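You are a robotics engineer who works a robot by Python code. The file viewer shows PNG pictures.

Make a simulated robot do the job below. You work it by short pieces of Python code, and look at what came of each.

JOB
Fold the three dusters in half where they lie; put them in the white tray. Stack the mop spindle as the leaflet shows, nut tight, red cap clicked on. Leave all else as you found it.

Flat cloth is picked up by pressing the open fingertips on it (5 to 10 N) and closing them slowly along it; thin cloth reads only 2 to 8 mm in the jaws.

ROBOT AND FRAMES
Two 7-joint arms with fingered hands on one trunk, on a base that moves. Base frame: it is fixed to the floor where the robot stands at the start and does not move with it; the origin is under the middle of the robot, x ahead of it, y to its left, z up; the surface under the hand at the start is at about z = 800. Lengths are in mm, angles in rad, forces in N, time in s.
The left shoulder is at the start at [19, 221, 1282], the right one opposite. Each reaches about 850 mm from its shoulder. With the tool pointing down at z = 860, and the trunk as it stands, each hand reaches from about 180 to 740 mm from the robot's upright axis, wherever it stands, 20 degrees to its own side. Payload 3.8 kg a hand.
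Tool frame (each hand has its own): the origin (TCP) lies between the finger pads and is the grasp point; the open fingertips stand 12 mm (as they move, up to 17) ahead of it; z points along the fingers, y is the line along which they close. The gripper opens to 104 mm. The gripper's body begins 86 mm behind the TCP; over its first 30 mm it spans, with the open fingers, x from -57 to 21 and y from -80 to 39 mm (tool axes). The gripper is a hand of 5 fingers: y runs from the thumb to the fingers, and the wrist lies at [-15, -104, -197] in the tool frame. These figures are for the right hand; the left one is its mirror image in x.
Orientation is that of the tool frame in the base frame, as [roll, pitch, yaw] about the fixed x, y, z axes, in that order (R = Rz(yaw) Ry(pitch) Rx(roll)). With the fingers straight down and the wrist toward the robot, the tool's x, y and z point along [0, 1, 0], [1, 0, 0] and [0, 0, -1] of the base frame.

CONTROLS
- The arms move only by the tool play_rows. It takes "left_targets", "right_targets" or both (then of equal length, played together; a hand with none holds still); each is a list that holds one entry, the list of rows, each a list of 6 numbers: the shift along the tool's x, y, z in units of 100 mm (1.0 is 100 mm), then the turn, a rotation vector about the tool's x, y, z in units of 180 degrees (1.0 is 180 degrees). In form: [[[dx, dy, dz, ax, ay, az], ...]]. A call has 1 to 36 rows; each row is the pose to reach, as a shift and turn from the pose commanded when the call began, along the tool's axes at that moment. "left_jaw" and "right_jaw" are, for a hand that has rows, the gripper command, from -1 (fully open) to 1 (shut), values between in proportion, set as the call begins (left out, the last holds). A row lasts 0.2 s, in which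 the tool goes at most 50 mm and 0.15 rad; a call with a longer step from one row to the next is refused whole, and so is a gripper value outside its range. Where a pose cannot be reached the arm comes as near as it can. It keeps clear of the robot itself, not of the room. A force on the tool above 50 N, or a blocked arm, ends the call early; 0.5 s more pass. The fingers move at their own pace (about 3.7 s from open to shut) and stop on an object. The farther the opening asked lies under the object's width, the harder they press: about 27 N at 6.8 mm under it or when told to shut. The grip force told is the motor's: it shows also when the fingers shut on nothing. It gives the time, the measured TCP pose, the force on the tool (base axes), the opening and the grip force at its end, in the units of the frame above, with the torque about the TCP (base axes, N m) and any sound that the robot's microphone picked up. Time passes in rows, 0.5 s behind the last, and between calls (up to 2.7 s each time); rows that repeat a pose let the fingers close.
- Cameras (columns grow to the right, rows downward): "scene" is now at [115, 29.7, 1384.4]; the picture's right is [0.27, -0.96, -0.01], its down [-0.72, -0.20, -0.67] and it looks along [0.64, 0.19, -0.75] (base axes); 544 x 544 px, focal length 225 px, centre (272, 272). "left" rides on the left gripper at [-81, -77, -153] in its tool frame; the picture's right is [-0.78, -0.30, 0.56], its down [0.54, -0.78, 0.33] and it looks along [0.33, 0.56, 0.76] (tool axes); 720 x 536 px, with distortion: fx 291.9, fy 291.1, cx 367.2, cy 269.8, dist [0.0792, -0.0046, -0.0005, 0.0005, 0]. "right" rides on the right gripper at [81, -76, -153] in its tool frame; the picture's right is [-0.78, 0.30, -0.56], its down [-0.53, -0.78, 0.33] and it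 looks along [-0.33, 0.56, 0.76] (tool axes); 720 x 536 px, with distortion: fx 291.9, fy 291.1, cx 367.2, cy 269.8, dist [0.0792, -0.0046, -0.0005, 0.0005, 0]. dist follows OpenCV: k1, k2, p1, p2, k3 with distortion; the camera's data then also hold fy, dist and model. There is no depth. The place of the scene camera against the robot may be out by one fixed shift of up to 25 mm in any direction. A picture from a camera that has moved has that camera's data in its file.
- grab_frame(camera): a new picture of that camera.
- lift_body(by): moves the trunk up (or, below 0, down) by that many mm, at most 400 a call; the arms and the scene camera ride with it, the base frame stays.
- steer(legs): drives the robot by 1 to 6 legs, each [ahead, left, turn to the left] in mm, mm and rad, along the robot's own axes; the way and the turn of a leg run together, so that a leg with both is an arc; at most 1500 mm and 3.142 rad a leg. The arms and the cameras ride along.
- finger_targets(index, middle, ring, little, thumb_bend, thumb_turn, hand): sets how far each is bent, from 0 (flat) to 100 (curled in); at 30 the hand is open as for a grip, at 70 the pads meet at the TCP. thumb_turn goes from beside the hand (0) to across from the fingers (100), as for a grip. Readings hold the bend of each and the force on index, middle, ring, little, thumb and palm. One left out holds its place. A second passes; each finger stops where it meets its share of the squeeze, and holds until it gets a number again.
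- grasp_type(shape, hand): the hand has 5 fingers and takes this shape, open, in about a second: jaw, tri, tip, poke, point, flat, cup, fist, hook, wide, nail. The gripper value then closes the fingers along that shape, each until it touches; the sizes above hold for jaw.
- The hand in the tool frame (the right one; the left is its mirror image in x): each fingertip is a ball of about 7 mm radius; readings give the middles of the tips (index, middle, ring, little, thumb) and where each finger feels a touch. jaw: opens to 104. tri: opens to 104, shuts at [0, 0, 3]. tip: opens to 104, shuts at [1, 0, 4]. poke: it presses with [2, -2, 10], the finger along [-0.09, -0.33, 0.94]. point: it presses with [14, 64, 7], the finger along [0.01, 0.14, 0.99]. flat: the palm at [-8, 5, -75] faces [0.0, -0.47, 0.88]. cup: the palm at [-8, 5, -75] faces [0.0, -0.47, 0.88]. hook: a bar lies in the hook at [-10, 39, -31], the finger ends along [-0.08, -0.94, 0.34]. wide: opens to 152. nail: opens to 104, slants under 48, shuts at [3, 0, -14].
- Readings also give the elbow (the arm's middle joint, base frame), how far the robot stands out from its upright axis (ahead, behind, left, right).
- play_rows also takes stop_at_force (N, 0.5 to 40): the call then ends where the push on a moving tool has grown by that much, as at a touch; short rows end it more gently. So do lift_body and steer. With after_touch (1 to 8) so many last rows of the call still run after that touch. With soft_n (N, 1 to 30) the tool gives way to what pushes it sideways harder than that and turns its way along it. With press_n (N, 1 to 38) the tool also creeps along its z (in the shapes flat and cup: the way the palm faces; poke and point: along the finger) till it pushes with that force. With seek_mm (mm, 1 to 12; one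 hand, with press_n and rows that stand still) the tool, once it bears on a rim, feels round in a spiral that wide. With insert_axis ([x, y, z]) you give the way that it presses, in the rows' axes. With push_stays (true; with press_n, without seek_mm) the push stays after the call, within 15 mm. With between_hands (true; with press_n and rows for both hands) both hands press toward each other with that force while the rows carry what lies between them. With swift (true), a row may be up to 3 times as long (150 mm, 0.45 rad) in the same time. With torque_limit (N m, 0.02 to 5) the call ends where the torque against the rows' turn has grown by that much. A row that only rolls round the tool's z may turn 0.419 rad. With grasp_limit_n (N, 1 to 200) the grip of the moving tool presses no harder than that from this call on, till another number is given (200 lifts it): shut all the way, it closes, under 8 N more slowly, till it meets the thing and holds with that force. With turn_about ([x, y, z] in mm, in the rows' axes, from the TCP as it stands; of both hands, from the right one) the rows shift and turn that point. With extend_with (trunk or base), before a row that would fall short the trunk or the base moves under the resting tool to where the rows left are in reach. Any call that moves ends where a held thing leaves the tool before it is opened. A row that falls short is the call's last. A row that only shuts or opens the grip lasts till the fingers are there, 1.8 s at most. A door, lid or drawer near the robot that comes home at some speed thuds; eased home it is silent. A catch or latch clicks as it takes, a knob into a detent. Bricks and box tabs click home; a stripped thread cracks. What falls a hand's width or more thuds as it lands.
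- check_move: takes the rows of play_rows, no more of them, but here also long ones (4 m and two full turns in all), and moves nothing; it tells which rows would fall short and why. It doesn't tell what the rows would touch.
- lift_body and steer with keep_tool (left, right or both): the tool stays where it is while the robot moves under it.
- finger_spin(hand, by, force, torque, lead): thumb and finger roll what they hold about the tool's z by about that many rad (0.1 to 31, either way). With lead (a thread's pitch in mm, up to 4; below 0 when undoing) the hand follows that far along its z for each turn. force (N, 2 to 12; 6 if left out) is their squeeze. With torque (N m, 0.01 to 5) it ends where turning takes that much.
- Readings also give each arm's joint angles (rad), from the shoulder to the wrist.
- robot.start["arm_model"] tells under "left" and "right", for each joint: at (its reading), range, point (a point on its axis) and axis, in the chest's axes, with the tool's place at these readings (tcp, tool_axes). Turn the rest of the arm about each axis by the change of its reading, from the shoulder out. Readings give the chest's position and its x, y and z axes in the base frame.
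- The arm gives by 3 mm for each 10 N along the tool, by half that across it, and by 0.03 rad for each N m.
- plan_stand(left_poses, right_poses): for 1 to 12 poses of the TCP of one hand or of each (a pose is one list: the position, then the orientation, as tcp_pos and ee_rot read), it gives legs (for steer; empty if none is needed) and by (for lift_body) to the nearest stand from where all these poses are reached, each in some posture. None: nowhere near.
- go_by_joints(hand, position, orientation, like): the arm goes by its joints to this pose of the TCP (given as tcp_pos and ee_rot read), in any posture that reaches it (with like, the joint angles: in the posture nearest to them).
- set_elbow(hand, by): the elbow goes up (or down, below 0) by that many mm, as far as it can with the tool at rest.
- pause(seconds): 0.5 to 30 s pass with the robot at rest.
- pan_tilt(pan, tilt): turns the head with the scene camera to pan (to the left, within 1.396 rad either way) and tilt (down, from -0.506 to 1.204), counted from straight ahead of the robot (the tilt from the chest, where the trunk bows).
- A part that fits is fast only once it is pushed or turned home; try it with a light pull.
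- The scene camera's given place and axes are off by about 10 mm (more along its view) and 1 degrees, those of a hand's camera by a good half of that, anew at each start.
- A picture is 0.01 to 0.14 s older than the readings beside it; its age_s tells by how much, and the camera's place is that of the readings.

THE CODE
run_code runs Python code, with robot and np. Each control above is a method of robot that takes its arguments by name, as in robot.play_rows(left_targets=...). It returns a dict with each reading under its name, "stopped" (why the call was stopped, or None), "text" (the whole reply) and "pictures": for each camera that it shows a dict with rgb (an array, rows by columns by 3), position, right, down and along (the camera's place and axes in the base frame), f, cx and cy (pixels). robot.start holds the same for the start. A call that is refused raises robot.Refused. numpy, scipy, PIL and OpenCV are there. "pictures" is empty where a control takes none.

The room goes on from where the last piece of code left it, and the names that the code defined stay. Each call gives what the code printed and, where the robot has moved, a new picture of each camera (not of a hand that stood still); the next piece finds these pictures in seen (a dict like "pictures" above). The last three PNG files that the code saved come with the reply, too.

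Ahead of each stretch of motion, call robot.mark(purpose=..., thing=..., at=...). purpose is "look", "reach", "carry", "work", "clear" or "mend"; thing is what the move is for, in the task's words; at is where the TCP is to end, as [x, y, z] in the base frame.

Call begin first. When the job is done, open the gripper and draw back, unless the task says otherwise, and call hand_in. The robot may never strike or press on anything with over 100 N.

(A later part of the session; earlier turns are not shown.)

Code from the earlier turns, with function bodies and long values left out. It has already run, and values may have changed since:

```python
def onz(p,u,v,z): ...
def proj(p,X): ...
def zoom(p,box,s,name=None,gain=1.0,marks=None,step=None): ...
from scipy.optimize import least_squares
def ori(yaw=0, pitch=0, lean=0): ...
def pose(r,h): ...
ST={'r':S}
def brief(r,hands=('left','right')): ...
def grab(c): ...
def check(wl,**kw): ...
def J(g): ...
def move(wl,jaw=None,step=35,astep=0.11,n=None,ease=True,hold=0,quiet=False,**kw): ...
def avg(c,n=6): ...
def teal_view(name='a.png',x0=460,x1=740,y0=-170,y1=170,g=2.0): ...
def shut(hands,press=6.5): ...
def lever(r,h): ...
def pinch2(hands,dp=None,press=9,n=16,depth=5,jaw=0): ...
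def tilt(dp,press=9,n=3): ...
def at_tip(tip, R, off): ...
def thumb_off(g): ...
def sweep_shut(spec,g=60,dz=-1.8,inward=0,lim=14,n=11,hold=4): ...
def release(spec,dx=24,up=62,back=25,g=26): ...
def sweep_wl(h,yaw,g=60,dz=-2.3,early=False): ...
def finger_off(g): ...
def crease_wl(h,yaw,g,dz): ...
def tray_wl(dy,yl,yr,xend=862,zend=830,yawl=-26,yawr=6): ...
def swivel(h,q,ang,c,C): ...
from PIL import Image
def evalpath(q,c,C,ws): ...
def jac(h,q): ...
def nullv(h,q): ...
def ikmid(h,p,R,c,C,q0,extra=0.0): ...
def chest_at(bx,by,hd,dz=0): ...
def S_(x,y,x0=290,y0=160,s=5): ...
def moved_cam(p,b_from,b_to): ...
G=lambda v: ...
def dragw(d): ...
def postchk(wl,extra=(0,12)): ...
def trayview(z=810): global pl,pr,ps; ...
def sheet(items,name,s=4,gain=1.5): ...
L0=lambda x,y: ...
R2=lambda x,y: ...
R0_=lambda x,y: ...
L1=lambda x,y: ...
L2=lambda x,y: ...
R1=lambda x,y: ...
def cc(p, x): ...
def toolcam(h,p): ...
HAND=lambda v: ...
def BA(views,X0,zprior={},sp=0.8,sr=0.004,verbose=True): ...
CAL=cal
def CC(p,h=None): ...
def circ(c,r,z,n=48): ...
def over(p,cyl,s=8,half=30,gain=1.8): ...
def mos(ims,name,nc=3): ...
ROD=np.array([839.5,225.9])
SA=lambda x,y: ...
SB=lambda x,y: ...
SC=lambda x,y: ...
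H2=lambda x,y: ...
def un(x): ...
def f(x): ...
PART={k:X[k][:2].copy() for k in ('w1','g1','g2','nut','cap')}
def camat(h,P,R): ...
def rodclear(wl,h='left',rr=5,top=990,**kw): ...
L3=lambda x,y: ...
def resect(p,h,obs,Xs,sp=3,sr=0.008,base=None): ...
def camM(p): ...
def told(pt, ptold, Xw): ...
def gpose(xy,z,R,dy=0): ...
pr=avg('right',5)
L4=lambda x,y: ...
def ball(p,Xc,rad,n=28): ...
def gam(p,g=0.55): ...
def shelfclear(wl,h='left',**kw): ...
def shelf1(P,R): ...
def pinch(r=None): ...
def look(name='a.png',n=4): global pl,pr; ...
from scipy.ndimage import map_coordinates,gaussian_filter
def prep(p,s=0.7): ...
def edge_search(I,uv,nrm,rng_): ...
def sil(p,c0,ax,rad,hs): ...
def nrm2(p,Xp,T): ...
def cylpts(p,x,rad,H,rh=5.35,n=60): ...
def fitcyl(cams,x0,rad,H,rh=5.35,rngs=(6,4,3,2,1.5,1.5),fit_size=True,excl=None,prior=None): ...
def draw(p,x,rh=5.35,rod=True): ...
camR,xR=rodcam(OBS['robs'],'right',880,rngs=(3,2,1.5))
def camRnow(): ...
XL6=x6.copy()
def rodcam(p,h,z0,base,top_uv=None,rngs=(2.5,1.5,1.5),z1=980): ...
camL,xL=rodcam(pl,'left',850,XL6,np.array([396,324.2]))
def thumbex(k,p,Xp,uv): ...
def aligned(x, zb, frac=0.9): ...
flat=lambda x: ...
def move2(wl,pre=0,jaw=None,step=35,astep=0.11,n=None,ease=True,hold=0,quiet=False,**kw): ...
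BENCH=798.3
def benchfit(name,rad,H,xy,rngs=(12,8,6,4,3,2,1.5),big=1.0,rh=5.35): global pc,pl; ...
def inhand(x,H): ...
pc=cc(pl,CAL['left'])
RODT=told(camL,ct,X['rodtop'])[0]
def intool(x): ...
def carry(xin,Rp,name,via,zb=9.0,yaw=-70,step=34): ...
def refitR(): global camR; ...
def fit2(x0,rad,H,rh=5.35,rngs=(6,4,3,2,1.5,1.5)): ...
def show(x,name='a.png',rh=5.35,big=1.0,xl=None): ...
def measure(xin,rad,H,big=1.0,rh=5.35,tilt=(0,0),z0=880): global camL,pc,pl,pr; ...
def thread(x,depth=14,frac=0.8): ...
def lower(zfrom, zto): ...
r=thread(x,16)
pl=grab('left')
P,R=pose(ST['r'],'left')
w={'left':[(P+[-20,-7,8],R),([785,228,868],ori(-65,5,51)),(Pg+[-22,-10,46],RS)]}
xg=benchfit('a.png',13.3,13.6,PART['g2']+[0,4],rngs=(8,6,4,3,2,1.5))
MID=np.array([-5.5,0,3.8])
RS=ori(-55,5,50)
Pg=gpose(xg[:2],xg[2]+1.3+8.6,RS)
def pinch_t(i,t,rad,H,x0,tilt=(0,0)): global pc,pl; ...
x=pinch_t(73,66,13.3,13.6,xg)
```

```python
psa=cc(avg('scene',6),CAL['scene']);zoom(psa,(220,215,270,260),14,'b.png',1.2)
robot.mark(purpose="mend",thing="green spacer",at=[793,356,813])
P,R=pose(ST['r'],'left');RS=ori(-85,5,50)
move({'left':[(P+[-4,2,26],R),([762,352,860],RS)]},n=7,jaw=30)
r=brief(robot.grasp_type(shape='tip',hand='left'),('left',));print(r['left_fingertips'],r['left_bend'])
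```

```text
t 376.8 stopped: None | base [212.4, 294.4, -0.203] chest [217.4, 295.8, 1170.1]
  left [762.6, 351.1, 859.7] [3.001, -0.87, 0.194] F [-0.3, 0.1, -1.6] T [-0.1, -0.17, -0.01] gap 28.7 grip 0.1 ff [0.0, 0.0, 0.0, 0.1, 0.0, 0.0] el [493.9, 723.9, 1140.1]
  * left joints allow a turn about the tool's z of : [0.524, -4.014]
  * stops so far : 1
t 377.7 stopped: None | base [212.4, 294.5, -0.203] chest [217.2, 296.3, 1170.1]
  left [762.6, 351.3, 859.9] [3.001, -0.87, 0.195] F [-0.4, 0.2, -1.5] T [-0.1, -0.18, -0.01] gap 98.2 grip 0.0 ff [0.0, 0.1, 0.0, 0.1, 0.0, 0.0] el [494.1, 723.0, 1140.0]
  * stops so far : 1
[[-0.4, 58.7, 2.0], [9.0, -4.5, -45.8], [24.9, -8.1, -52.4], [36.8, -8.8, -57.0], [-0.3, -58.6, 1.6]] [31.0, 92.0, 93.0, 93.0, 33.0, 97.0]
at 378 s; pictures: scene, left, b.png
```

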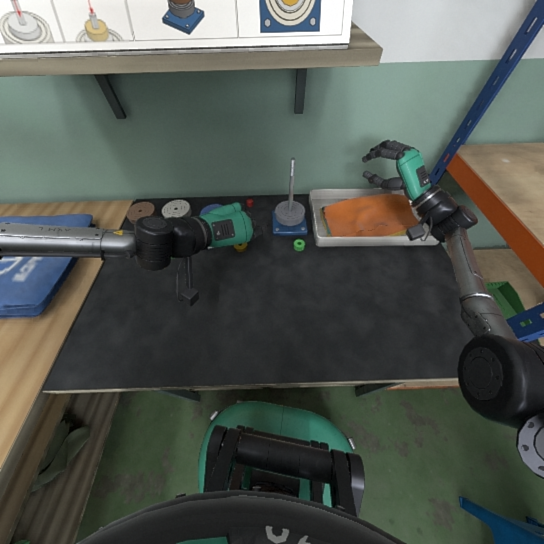

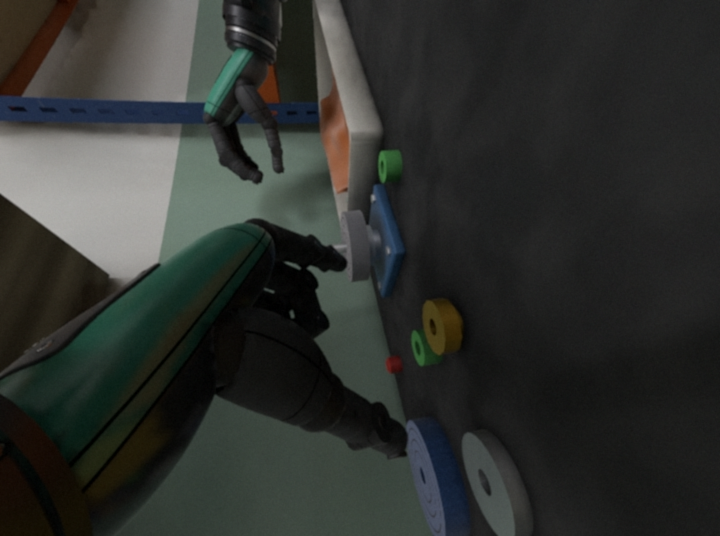

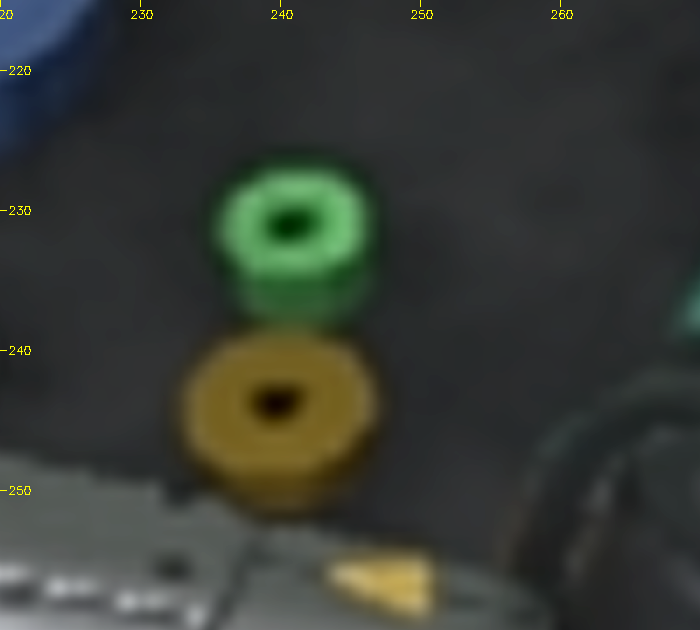

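```python
print(PART,MID)
pl=avg('left',3);ps=avg('scene',3)
Image.fromarray(gam(pl,0.7)['rgb'] if isinstance(gam(pl,0.7),dict) else gam(pl,0.7)).save('a.png')
zoom(ps,(120,150,340,330),4,'b.png',1.2)
```

```text
{'w1': array([865.59, 308.48]), 'g1': array([754.44, 206.98]), 'g2': array([763.47, 263.32]), 'nut': array([759.76, 356.17]), 'cap': array([923.1 , 334.43]), 'w2': array([776.8, 435.5]), 'g3': array([746.14, 522.4 ]), 'grey': array([789.25, 614.78]), 'brown': array([896.1 , 643.41]), 'blue': array([873.68, 434.28]), 'white': array([899.55, 543.17])} [-5.5  0.   3.8]
at 378 s; pictures: a.png, b.png
```

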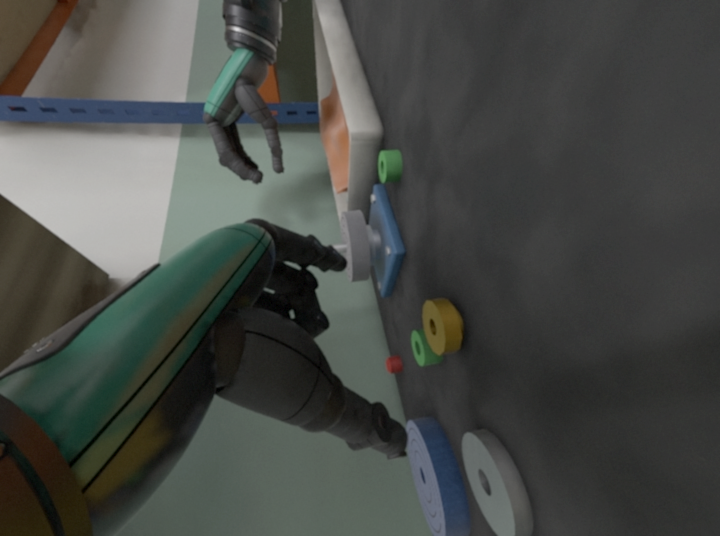

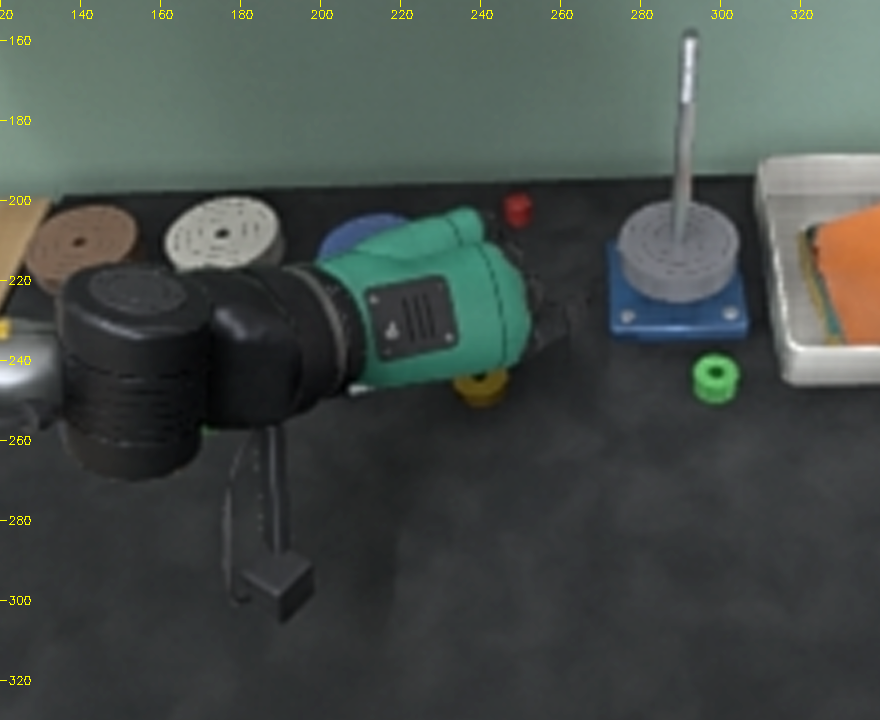

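```python
g=onz(psa,240.7,231,811.6);print('scene',g,'nut',onz(psa,239.7,243.8,811.8))
pl=avg('left',5);pc=cc(pl,CAL['left'])
zoom(gam(pl,0.6),(395,285,485,385),9,'b.png',1.3)
print(onz(pc,419,348,811.9),onz(pc,433.5,327,811.8))
r=ST['r'];print(r['left_fingertips'],r['left_bend'])
```

```text
scene [803.82 355.53 811.6 ] nut [759.23 356.43 811.8 ]
[796.73 360.18 811.9 ] [757.48 359.17 811.8 ]
[[-0.4, 58.7, 2.0], [9.0, -4.5, -45.8], [24.9, -8.1, -52.4], [36.8, -8.8, -57.0], [-0.3, -58.6, 1.6]] [31.0, 92.0, 93.0, 93.0, 33.0, 97.0]
at 378 s; pictures: b.png
```

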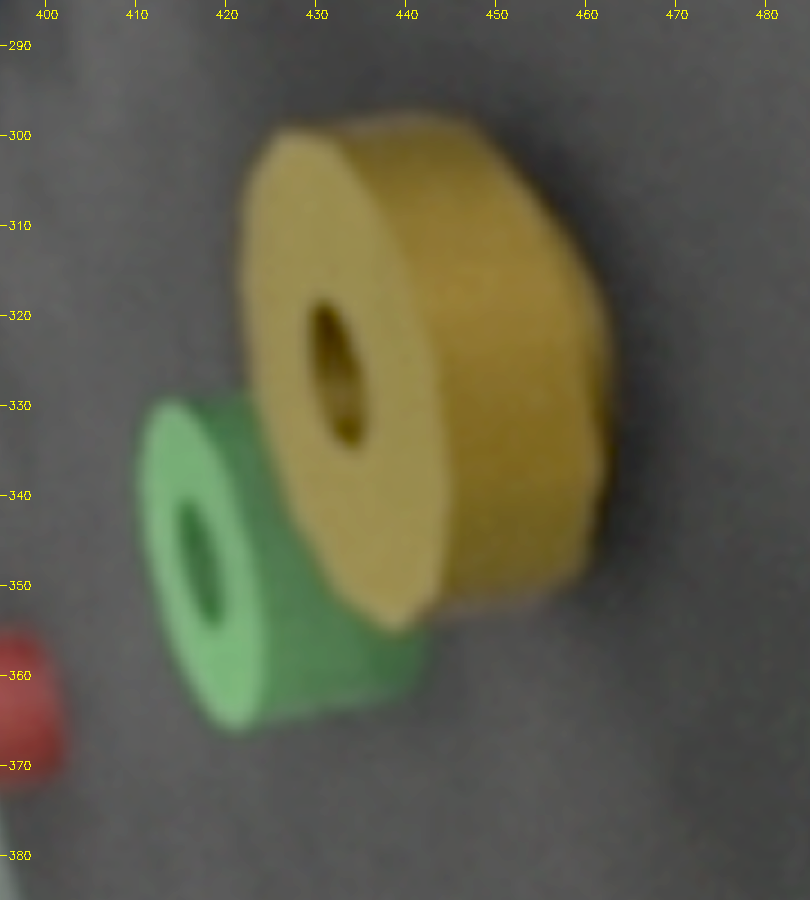

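```python
print(onz(pc,417.3,347.7,811.9),onz(pc,432.7,326.6,811.8))
def exn(k,p,Xp,uv):
    return (uv[:,0]>421+(uv[:,1]-320)*0.3)&(uv[:,1]<357)
x=fitcyl([pc],np.r_[803,360,BENCH,0,0],13.3,13.6,5.35,rngs=(4,3,2,1.5),fit_size=False,prior=lambda x:x[3:5]/0.03,excl=exn);print(x.round(2))
zoom(gam(pl,0.6),(395,315,455,375),12,'b.png',1.3,marks=draw(pc,x,5.35,rod=False))
```

```text
[800.33 358.81 811.9 ] [758.49 358.51 811.8 ]
[804.51 357.68 797.02  -0.01  -0.01  13.3   13.6 ]
at 378 s; pictures: b.png
```

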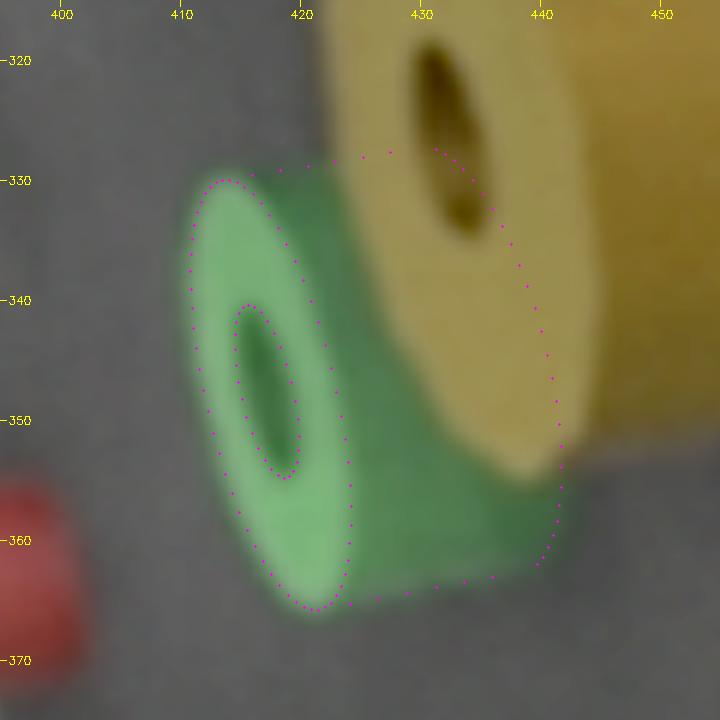

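```python
MID=np.array([-1,0,4.]);xg=x.copy()
Rg=ori(-88,0,50);Pg=gpose(xg[:2]+[0.5,0],xg[2]+1.4+8,Rg);print(Pg)
robot.mark(purpose="reach",thing="green spacer",at=[float(v) for v in Pg])
r=move({'left':[(Pg+[-14,-1,28],Rg),(Pg+[-1,0,5],Rg)]},jaw=42,n=9)
print(r['left_fingertips'],r['left_bend'])
x=benchfit('a.png',13.3,13.6,xg[:2],rngs=(6,4,3,2,1.5));inhand(x,13.6)
zoom(gam(pl,0.6),(310,260,450,400),6,'b.png',1.3)
```

```text
[802.59 357.6  809.76]
t 379.9 stopped: None | base [212.4, 294.5, -0.203] chest [217.4, 296.2, 1170.1]
  left [801.7, 358.4, 814.8] [-3.139, -0.873, 0.034] F [0.1, 0.4, -1.3] T [-0.09, -0.11, -0.05] gap 40.4 grip 0.1 ff [0.0, 0.0, 0.0, 0.1, 0.1, 0.0] el [517.1, 699.0, 1127.8]
  * left joints allow a turn about the tool's z of : [0.524, -4.014]
  * stops so far : 1
[[0.5, 27.9, 3.9], [9.1, -4.5, -46.9], [24.9, -6.5, -55.2], [35.5, -7.7, -62.1], [-0.5, -29.1, 2.7]] [54.0, 93.0, 95.0, 96.0, 54.0, 100.0]
fit [804.48 356.99 797.96  -0.01  -0.    13.3   13.6 ]
part centre (f,y,up) from TCP [  2.7   1.5 -10. ] tilt f,y [-0.01  0.  ]
at 380 s; pictures: scene, left, a.png, b.png
```

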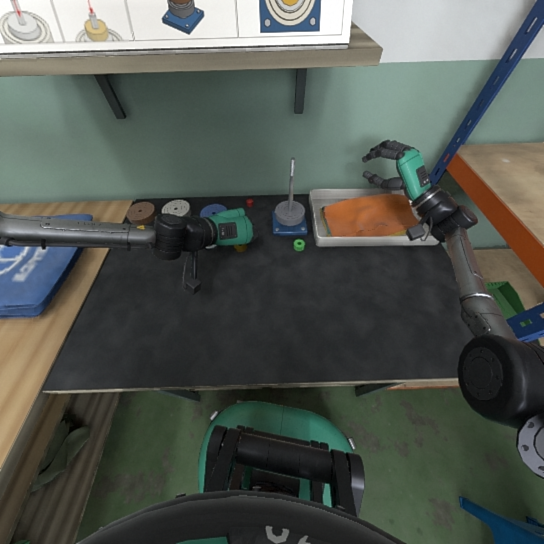

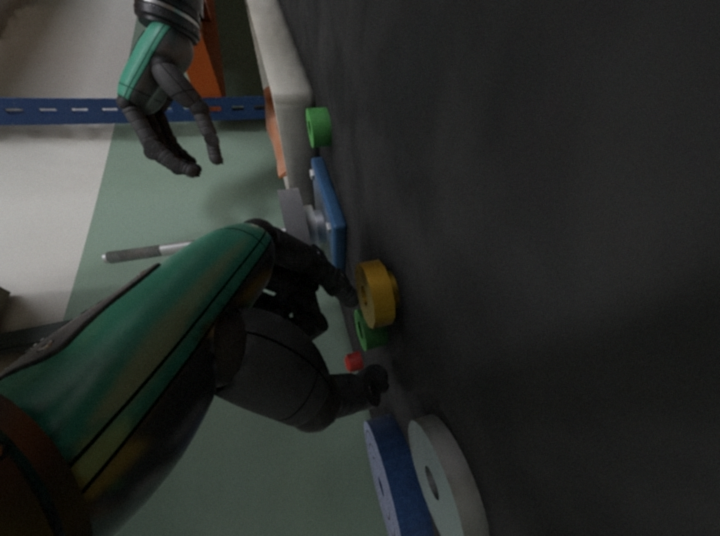

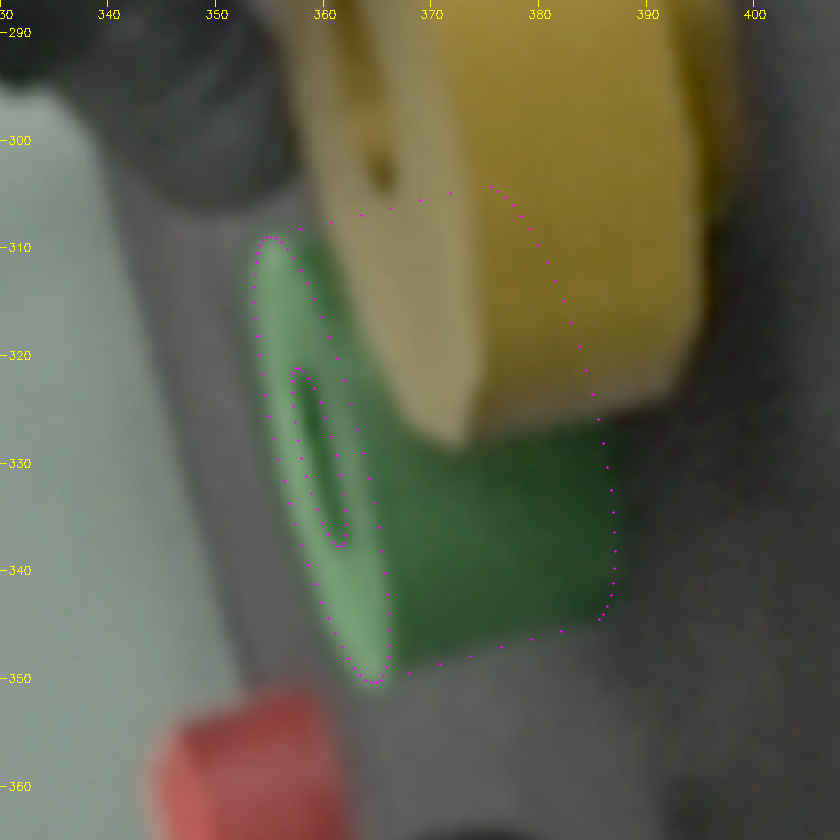

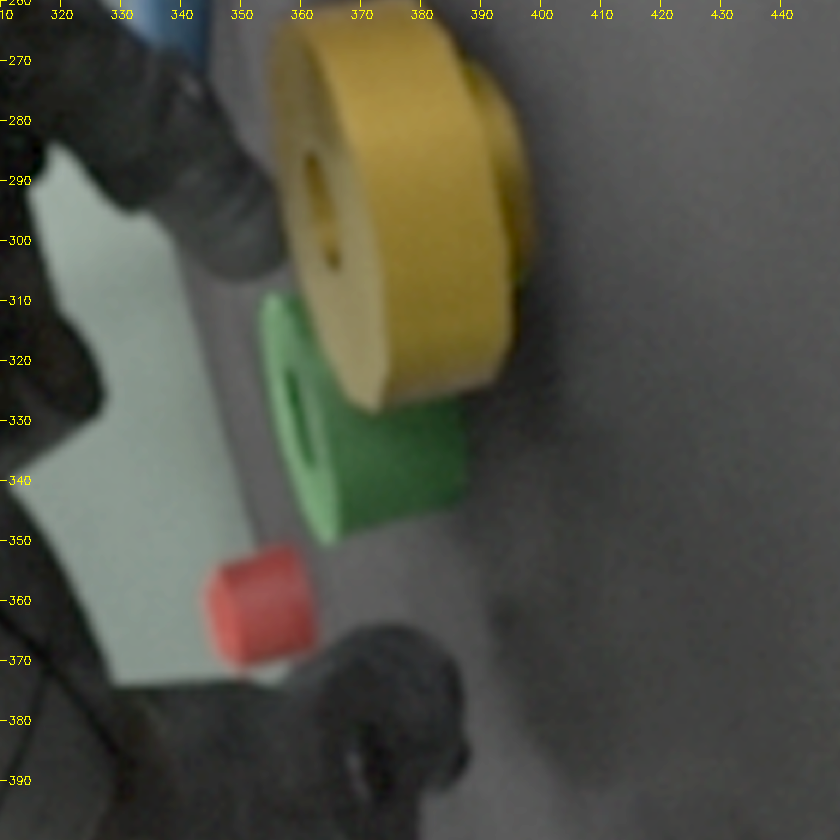

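```python
P,R=pose(ST['r'],'left')
r=move({'left':[(P+[0.9,-1.8,-5.5],R)]},n=2,ease=False,stop_at_force=2.5)
r=brief(robot.play_rows(left_targets=[[[0]*6]*4],left_jaw=J(18),grasp_limit_n=10),('left',))
print(r['left_fingertips'],r['left_bend'])
x=benchfit('a.png',13.3,13.6,x[:2],rngs=(6,4,3,2,1.5));inhand(x,13.6)
zoom(gam(pl,0.6),(310,260,450,400),6,'b.png',1.3)
```

```text
t 380.7 stopped: None | base [212.4, 294.5, -0.203] chest [217.3, 296.2, 1170.1]
  left [802.3, 356.0, 809.6] [-3.139, -0.873, 0.034] F [-0.3, 0.2, -1.1] T [-0.06, -0.15, -0.01] gap 40.4 grip 0.0 ff [0.1, 0.0, 0.0, 0.1, 0.2, 0.1] el [518.0, 697.0, 1123.1]
  * left joints allow a turn about the tool's z of : [0.524, -4.014]
  * stops so far : 1
t 382.8 stopped: None | base [212.4, 294.5, -0.203] chest [217.2, 296.2, 1170.1]
  left [802.1, 356.2, 809.5] [-3.139, -0.873, 0.034] F [-0.5, 0.2, -1.0] T [-0.08, -0.15, -0.01] gap 22.5 grip 9.7 ff [8.3, 0.1, 0.1, 0.0, 8.2, 0.0] el [518.0, 697.0, 1123.1]
  * left_mean force : [-0.37, 0.31, -0.92]
  * left_touch : [[-0.5, 11.7, 3.7], None, None, None, [-0.4, -13.0, 3.6]]
  * right_mean force : [-1.64, 0.49, 1.61]
  * left joints allow a turn about the tool's z of : [0.524, -4.014]
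  * stops so far : 1
[[0.5, 16.1, 4.0], [8.8, -3.1, -59.2], [25.9, -5.1, -64.6], [36.1, -5.9, -70.2], [0.3, -19.2, 2.3]] [63.0, 100.0, 100.0, 100.0, 61.0, 100.0]
fit [806.32 355.38 797.21  -0.08  -0.03  13.3   13.6 ]
part centre (f,y,up) from TCP [ 4.2  1.  -5.5] tilt f,y [-0.08  0.03]
  touch 0 [ 2.5 11.7 -2.8] tip [ 3.4 16.1 -2.2]
  touch 4 [  2.5 -13.   -2.6] tip [  2.  -19.2  -1.2]
at 383 s; pictures: scene, left, a.png, b.png
```

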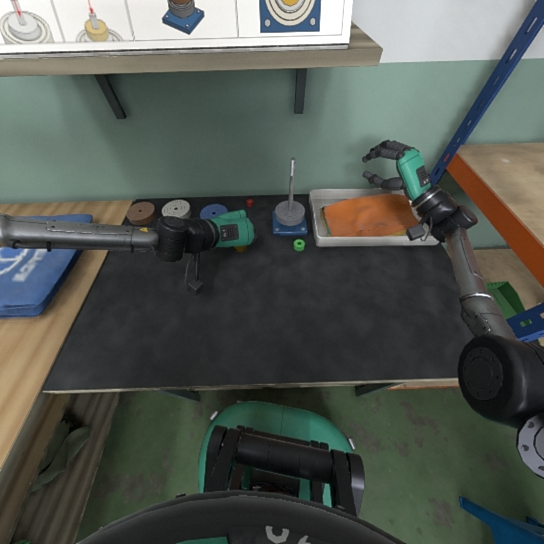

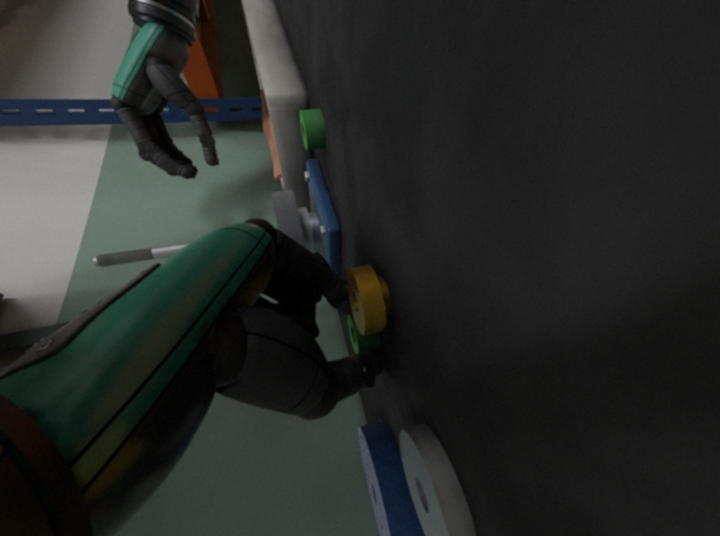

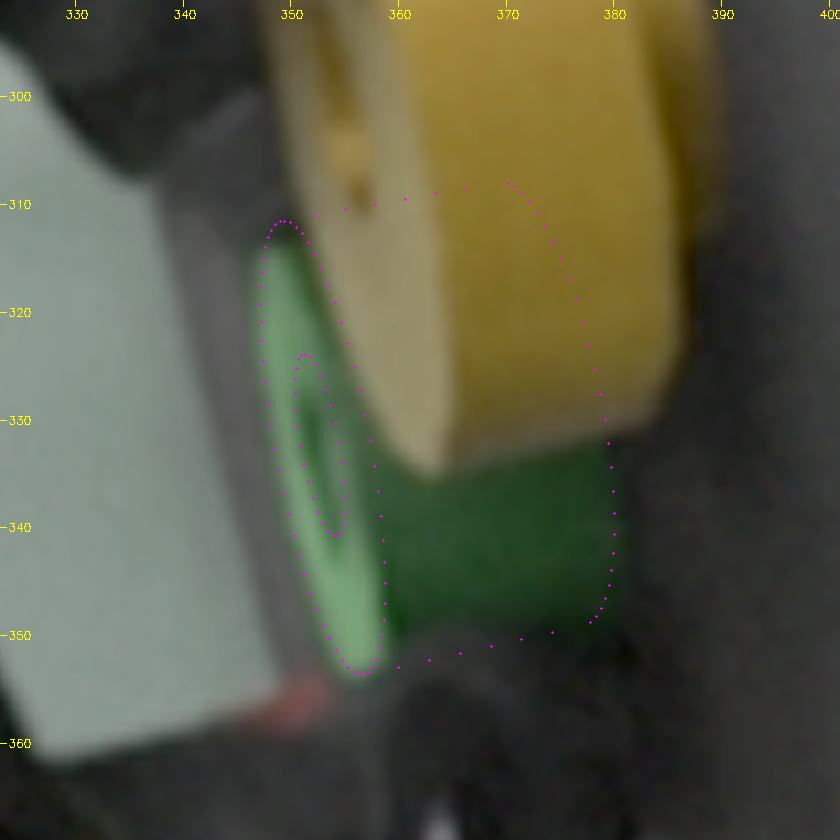

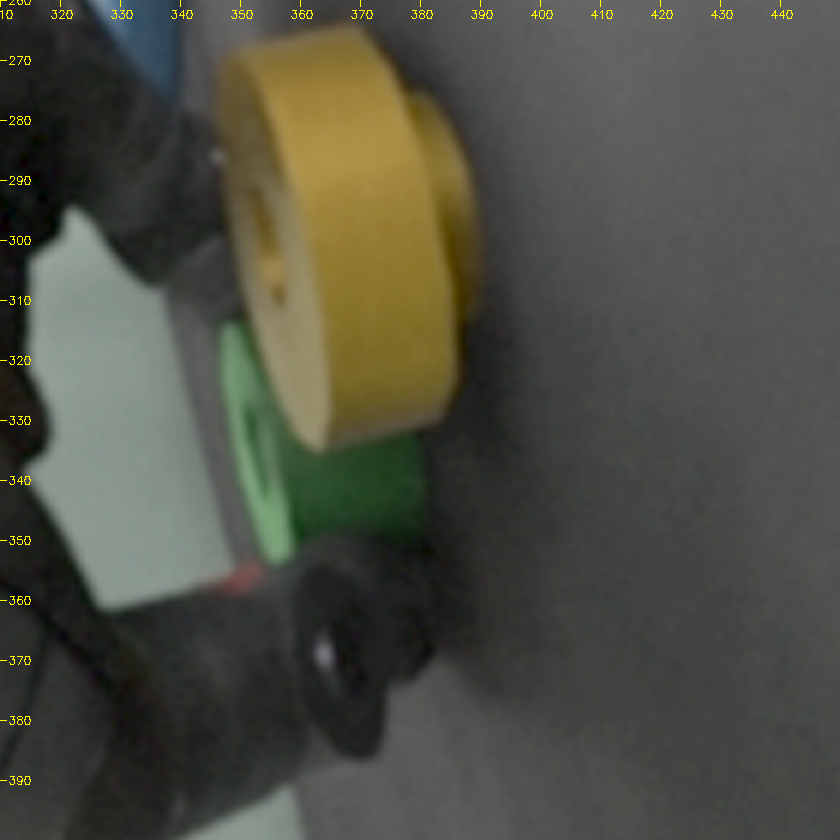

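```python
xg=np.r_[805.0,356.0,798.2];xin=intool(xg);print(xin,RODT)
w=carry(xin,-88,'green spacer',[([795,330,905],0.45)]);check(w,step=32);print('rod',rodclear(w,step=32))
for a in w['left']: print(a[0].round(1) if hasattr(a[0],'round') else a[0])
```

```text
[-6.8   0.32  9.48] [840.52 231.2  983.4 ]
shelf 14
12 rows; every row is in reach
left fingertips at the last pose, as now bent (base frame): [[845.0, 216.0, 1001.0], [800.0, 219.0, 1048.0], [804.0, 223.0, 1064.0], [808.0, 225.0, 1076.0], [834.0, 249.0, 1001.0]]
  left maxerr 0.0 q [ 1.99  0.56 -1.98  1.8   0.66 -0.88  0.41] elbow [ 576.  583. 1232.] post 480
rod 2.1802257954627198
[800.1 356.2 839.5]
[795, 330, 905]
[785.7 292.5 997.7]
[ 813.7  250.5 1007.7]
[ 837.7  230.5 1003.7]
at 383 s; pictures: scene
```

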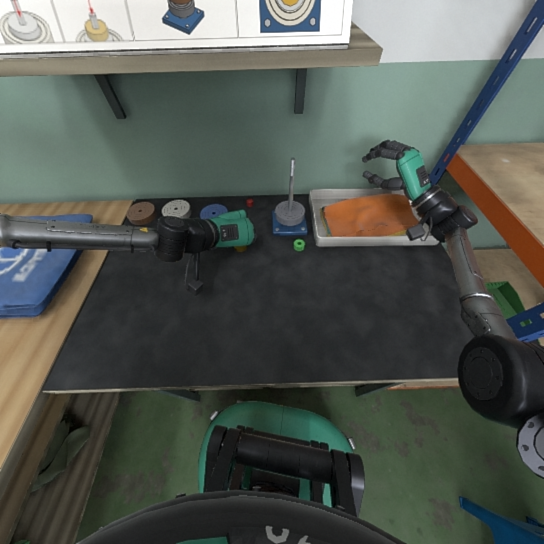

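```python
r=move(w,step=32)
x=measure(xin,13.3,13.6,0.7,5.35,(0,0))
Image.fromarray(np.clip(gam(pr,0.7)['rgb'].astype(float)*1.1,0,255).astype(np.uint8)).save('b.png') if isinstance(gam(pr,0.7),dict) else zoom(gam(pr,0.7),(20,0,260,220),4,'b.png',1.1)
```

```text
t 385.6 stopped: None | base [212.4, 294.4, -0.203] chest [217.6, 296.0, 1169.9]
  left [838.0, 230.2, 1003.8] [-3.133, -0.874, 0.341] F [-1.0, 0.6, -1.3] T [-0.07, -0.23, -0.04] gap 23.7 grip 9.8 ff [8.7, 0.0, 0.0, 0.0, 8.6, 0.1] el [573.9, 579.0, 1242.0]
  * left_touch : [[0.2, 12.4, 3.1], None, None, None, [0.1, -13.2, 1.7]]
  * left joints allow a turn about the tool's z of : [3.142, -1.92]
  * stops so far : 1
dv -1.0 guess [840.2 225.7 994.2] fit [840.3  228.45 993.21  -0.08  -0.11  14.74  16.64] left dz 0.8 offset [0.8  2.55]
at 386 s; pictures: scene, left, a.png, b.png
```

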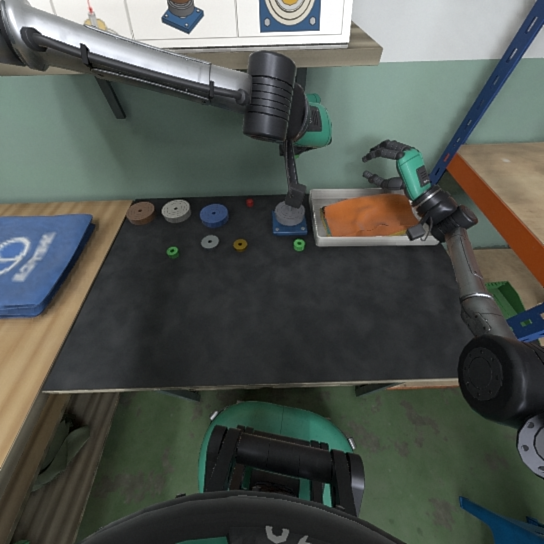

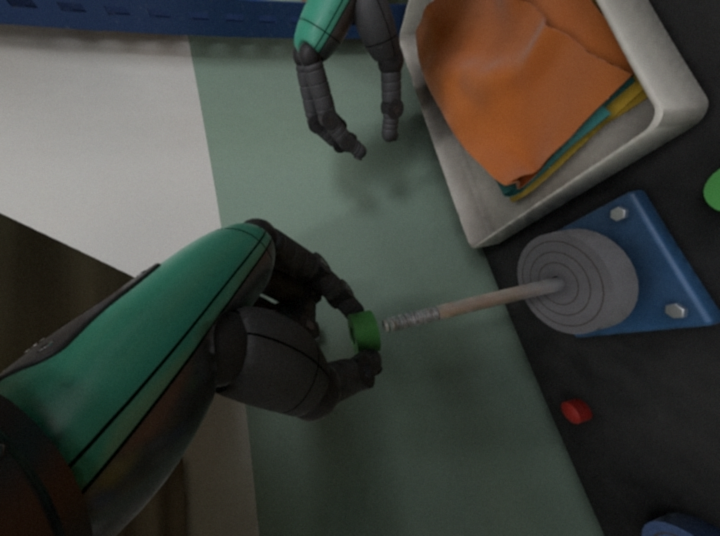

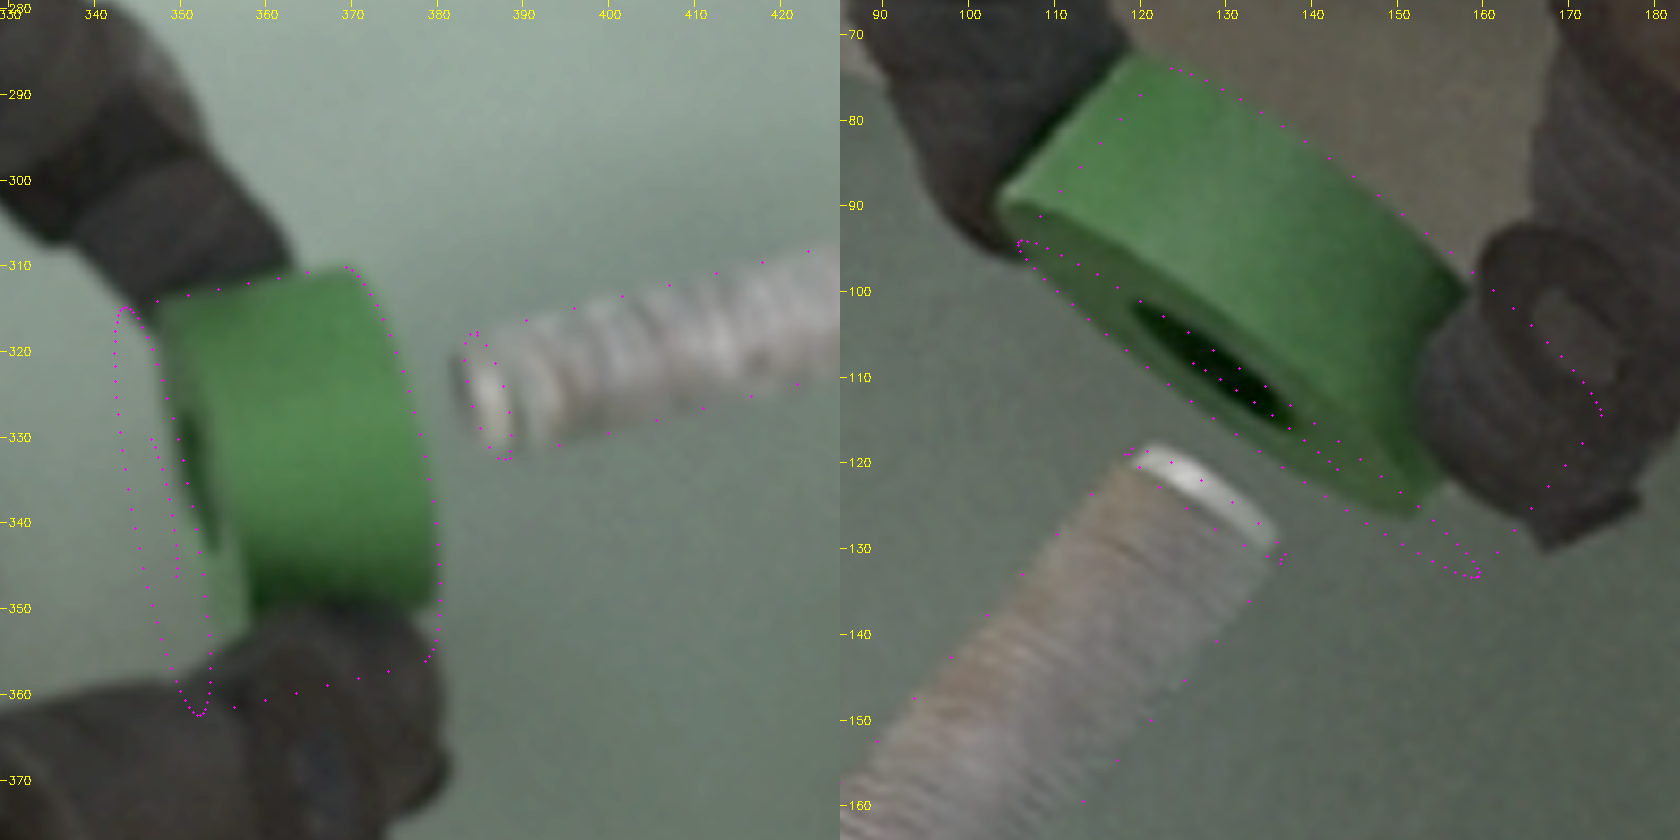

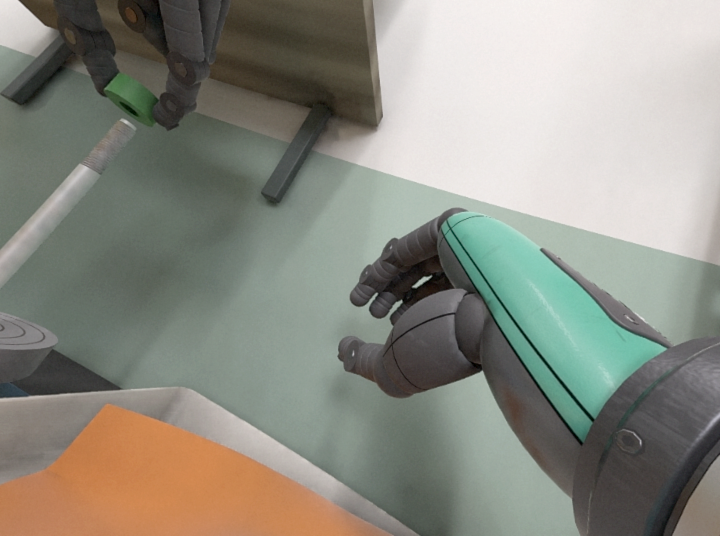

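```python
def init2(uvL_top,uvR_bot,H,tilt=(0,0)):
    f=lambda y: np.r_[proj(camL,y+H*np.r_[tilt,1])[0]-uvL_top,proj(camR,y)[0]-uvR_bot]
    s=least_squares(f,np.r_[ROD,993.]);print('res',s.fun.round(1));return s.x
y=init2([352.3,335.3],[128.2,108.7],13.6);print(y)
x,xl=fit2(np.r_[y,0,0],13.3,13.6,5.35,rngs=(2.5,2,1.5,1.5));print(x.round(3),xl.round(3),(x[:2]-ROD).round(2));show(x,big=0.7,xl=xl)
```

```text
res [ 1.   0.2  0.8 -0.7]
[835.28 227.39 993.92]
[835.4  227.13 993.42  -0.01  -0.02  13.05  13.91] [835.4  227.13 994.1    0.05  -0.01  13.05  13.91] [-4.09  1.24]
at 386 s; pictures: a.png
```

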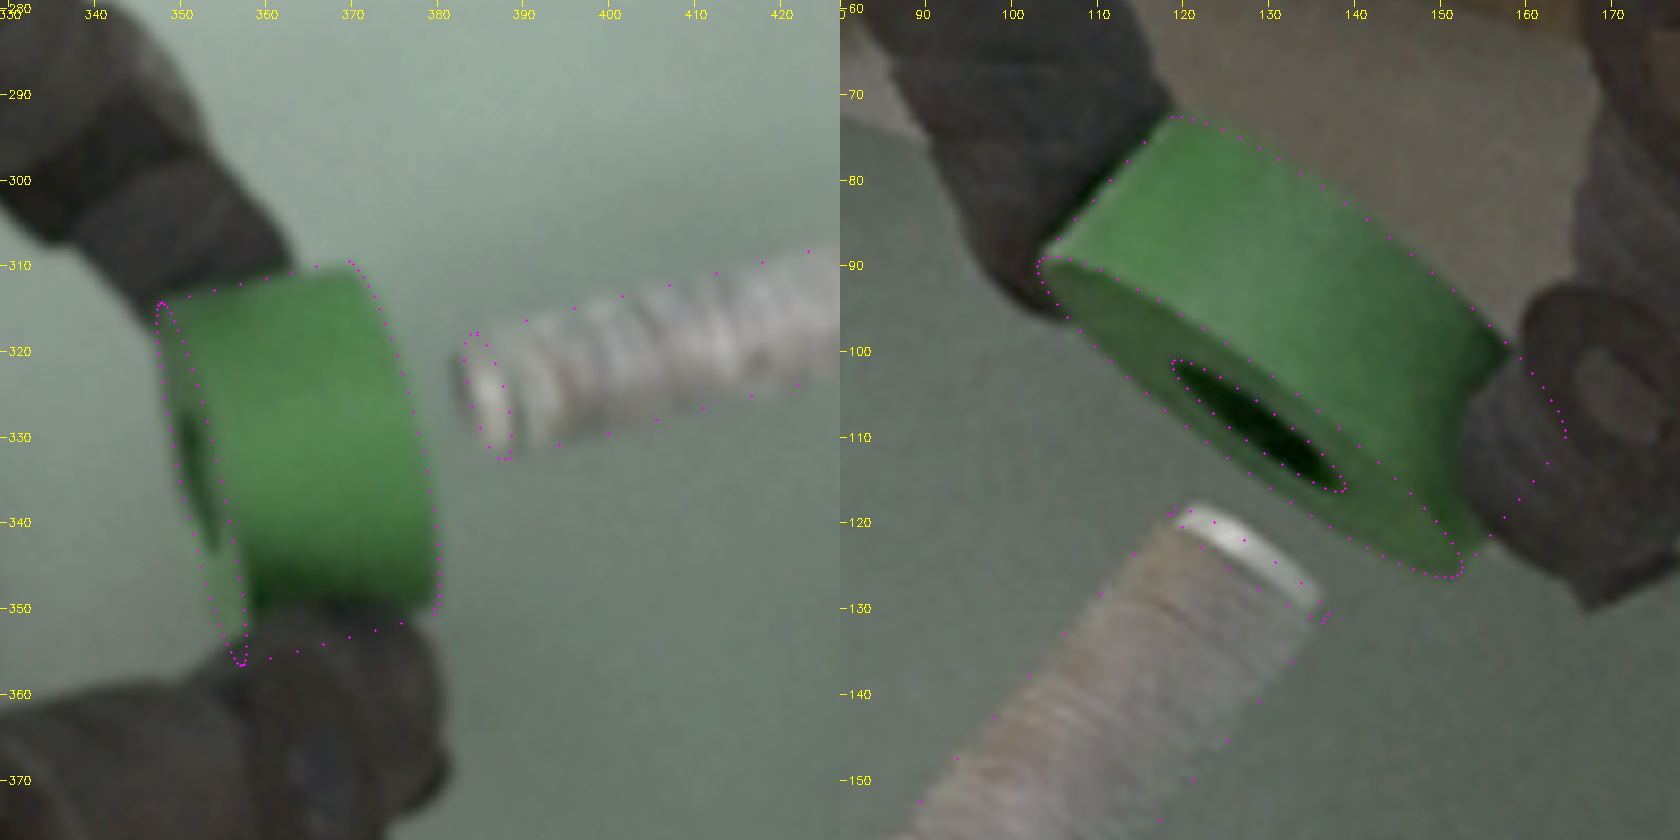

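```python
r=brief(robot.finger_targets(hand='left',ring=42,little=42),('left',));print(r['left_fingertips'],r['left_bend'])
def remeasure(x,rad,H,big=0.7,rh=5.35,z0=880,dx=(0,0,0),rngs=(2.5,2,1.5,1.5)):
    global pl,pr,camL,pc
    pl=avg('left',4);pr=avg('right',4);pc=cc(pl,CAL['left']);refitR()
    c0=cc(pl,CAL['left']+XL6);I=prep(pl);best=None;hs=np.arange(z0,980,2.5)
    for dv_ in np.arange(-7,7.1,1.0):
        Xp,T=sil(c0,np.r_[ROD,0.],np.array([0,0,1.]),4.9,hs);uv,n=nrm2(c0,Xp,T);uv=uv+[0,dv_]
        V=[np.stack([map_coordinates(I[...,k],[(uv+s_*n)[:,1],(uv+s_*n)[:,0]],order=1,mode='nearest') for k in range(3)],-1) for s_ in (-1.2,1.2)]
        sc_=np.linalg.norm(V[0]-V[1],axis=1).clip(0,1.5).reshape(2,-1).mean(1).prod()
        if best is None or sc_>best[0]: best=(sc_,dv_)
    camL,_=rodcam(pl,'left',z0,XL6+np.r_[0,0,0,best[1]/291.,0,0])
    x,xl=fit2(np.r_[x[:3]+dx,x[3:5]],rad,H,rh,rngs=rngs);print('fit',x.round(3),'left',xl[2:5].round(3),'offset',(x[:2]-ROD).round(2));show(x,big=big,rh=rh,xl=xl);return x
x=remeasure(x,13.05,13.9)
```

```text
t 386.8 stopped: None | base [212.4, 294.5, -0.203] chest [217.3, 296.2, 1169.9]
  left [838.0, 230.0, 1003.9] [-3.136, -0.874, 0.341] F [-0.9, 0.1, -1.1] T [-0.02, -0.19, 0.0] gap 19.9 grip 8.7 ff [8.9, 0.0, 0.0, 0.1, 8.8, 0.0] el [574.0, 579.0, 1241.0]
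  * left_mean force : [-0.85, 0.21, -1.2]
  * left_touch : [[0.3, 11.3, 2.5], None, None, None, [-0.1, -13.5, 3.4]]
  * right_mean force : [-1.65, 0.57, 1.55]
  * stops so far : 1
[[-0.5, 16.7, 3.7], [8.8, -3.1, -59.2], [26.6, -6.5, -55.1], [37.3, -6.8, -61.3], [-0.3, -18.6, 1.7]] [63.0, 100.0, 95.0, 96.0, 61.0, 100.0]
fit [835.11 227.01 993.41  -0.01  -0.02  12.98  13.95] left [994.32   0.05  -0.02] offset [-4.39  1.11]
at 387 s; pictures: scene, left, a.png
```

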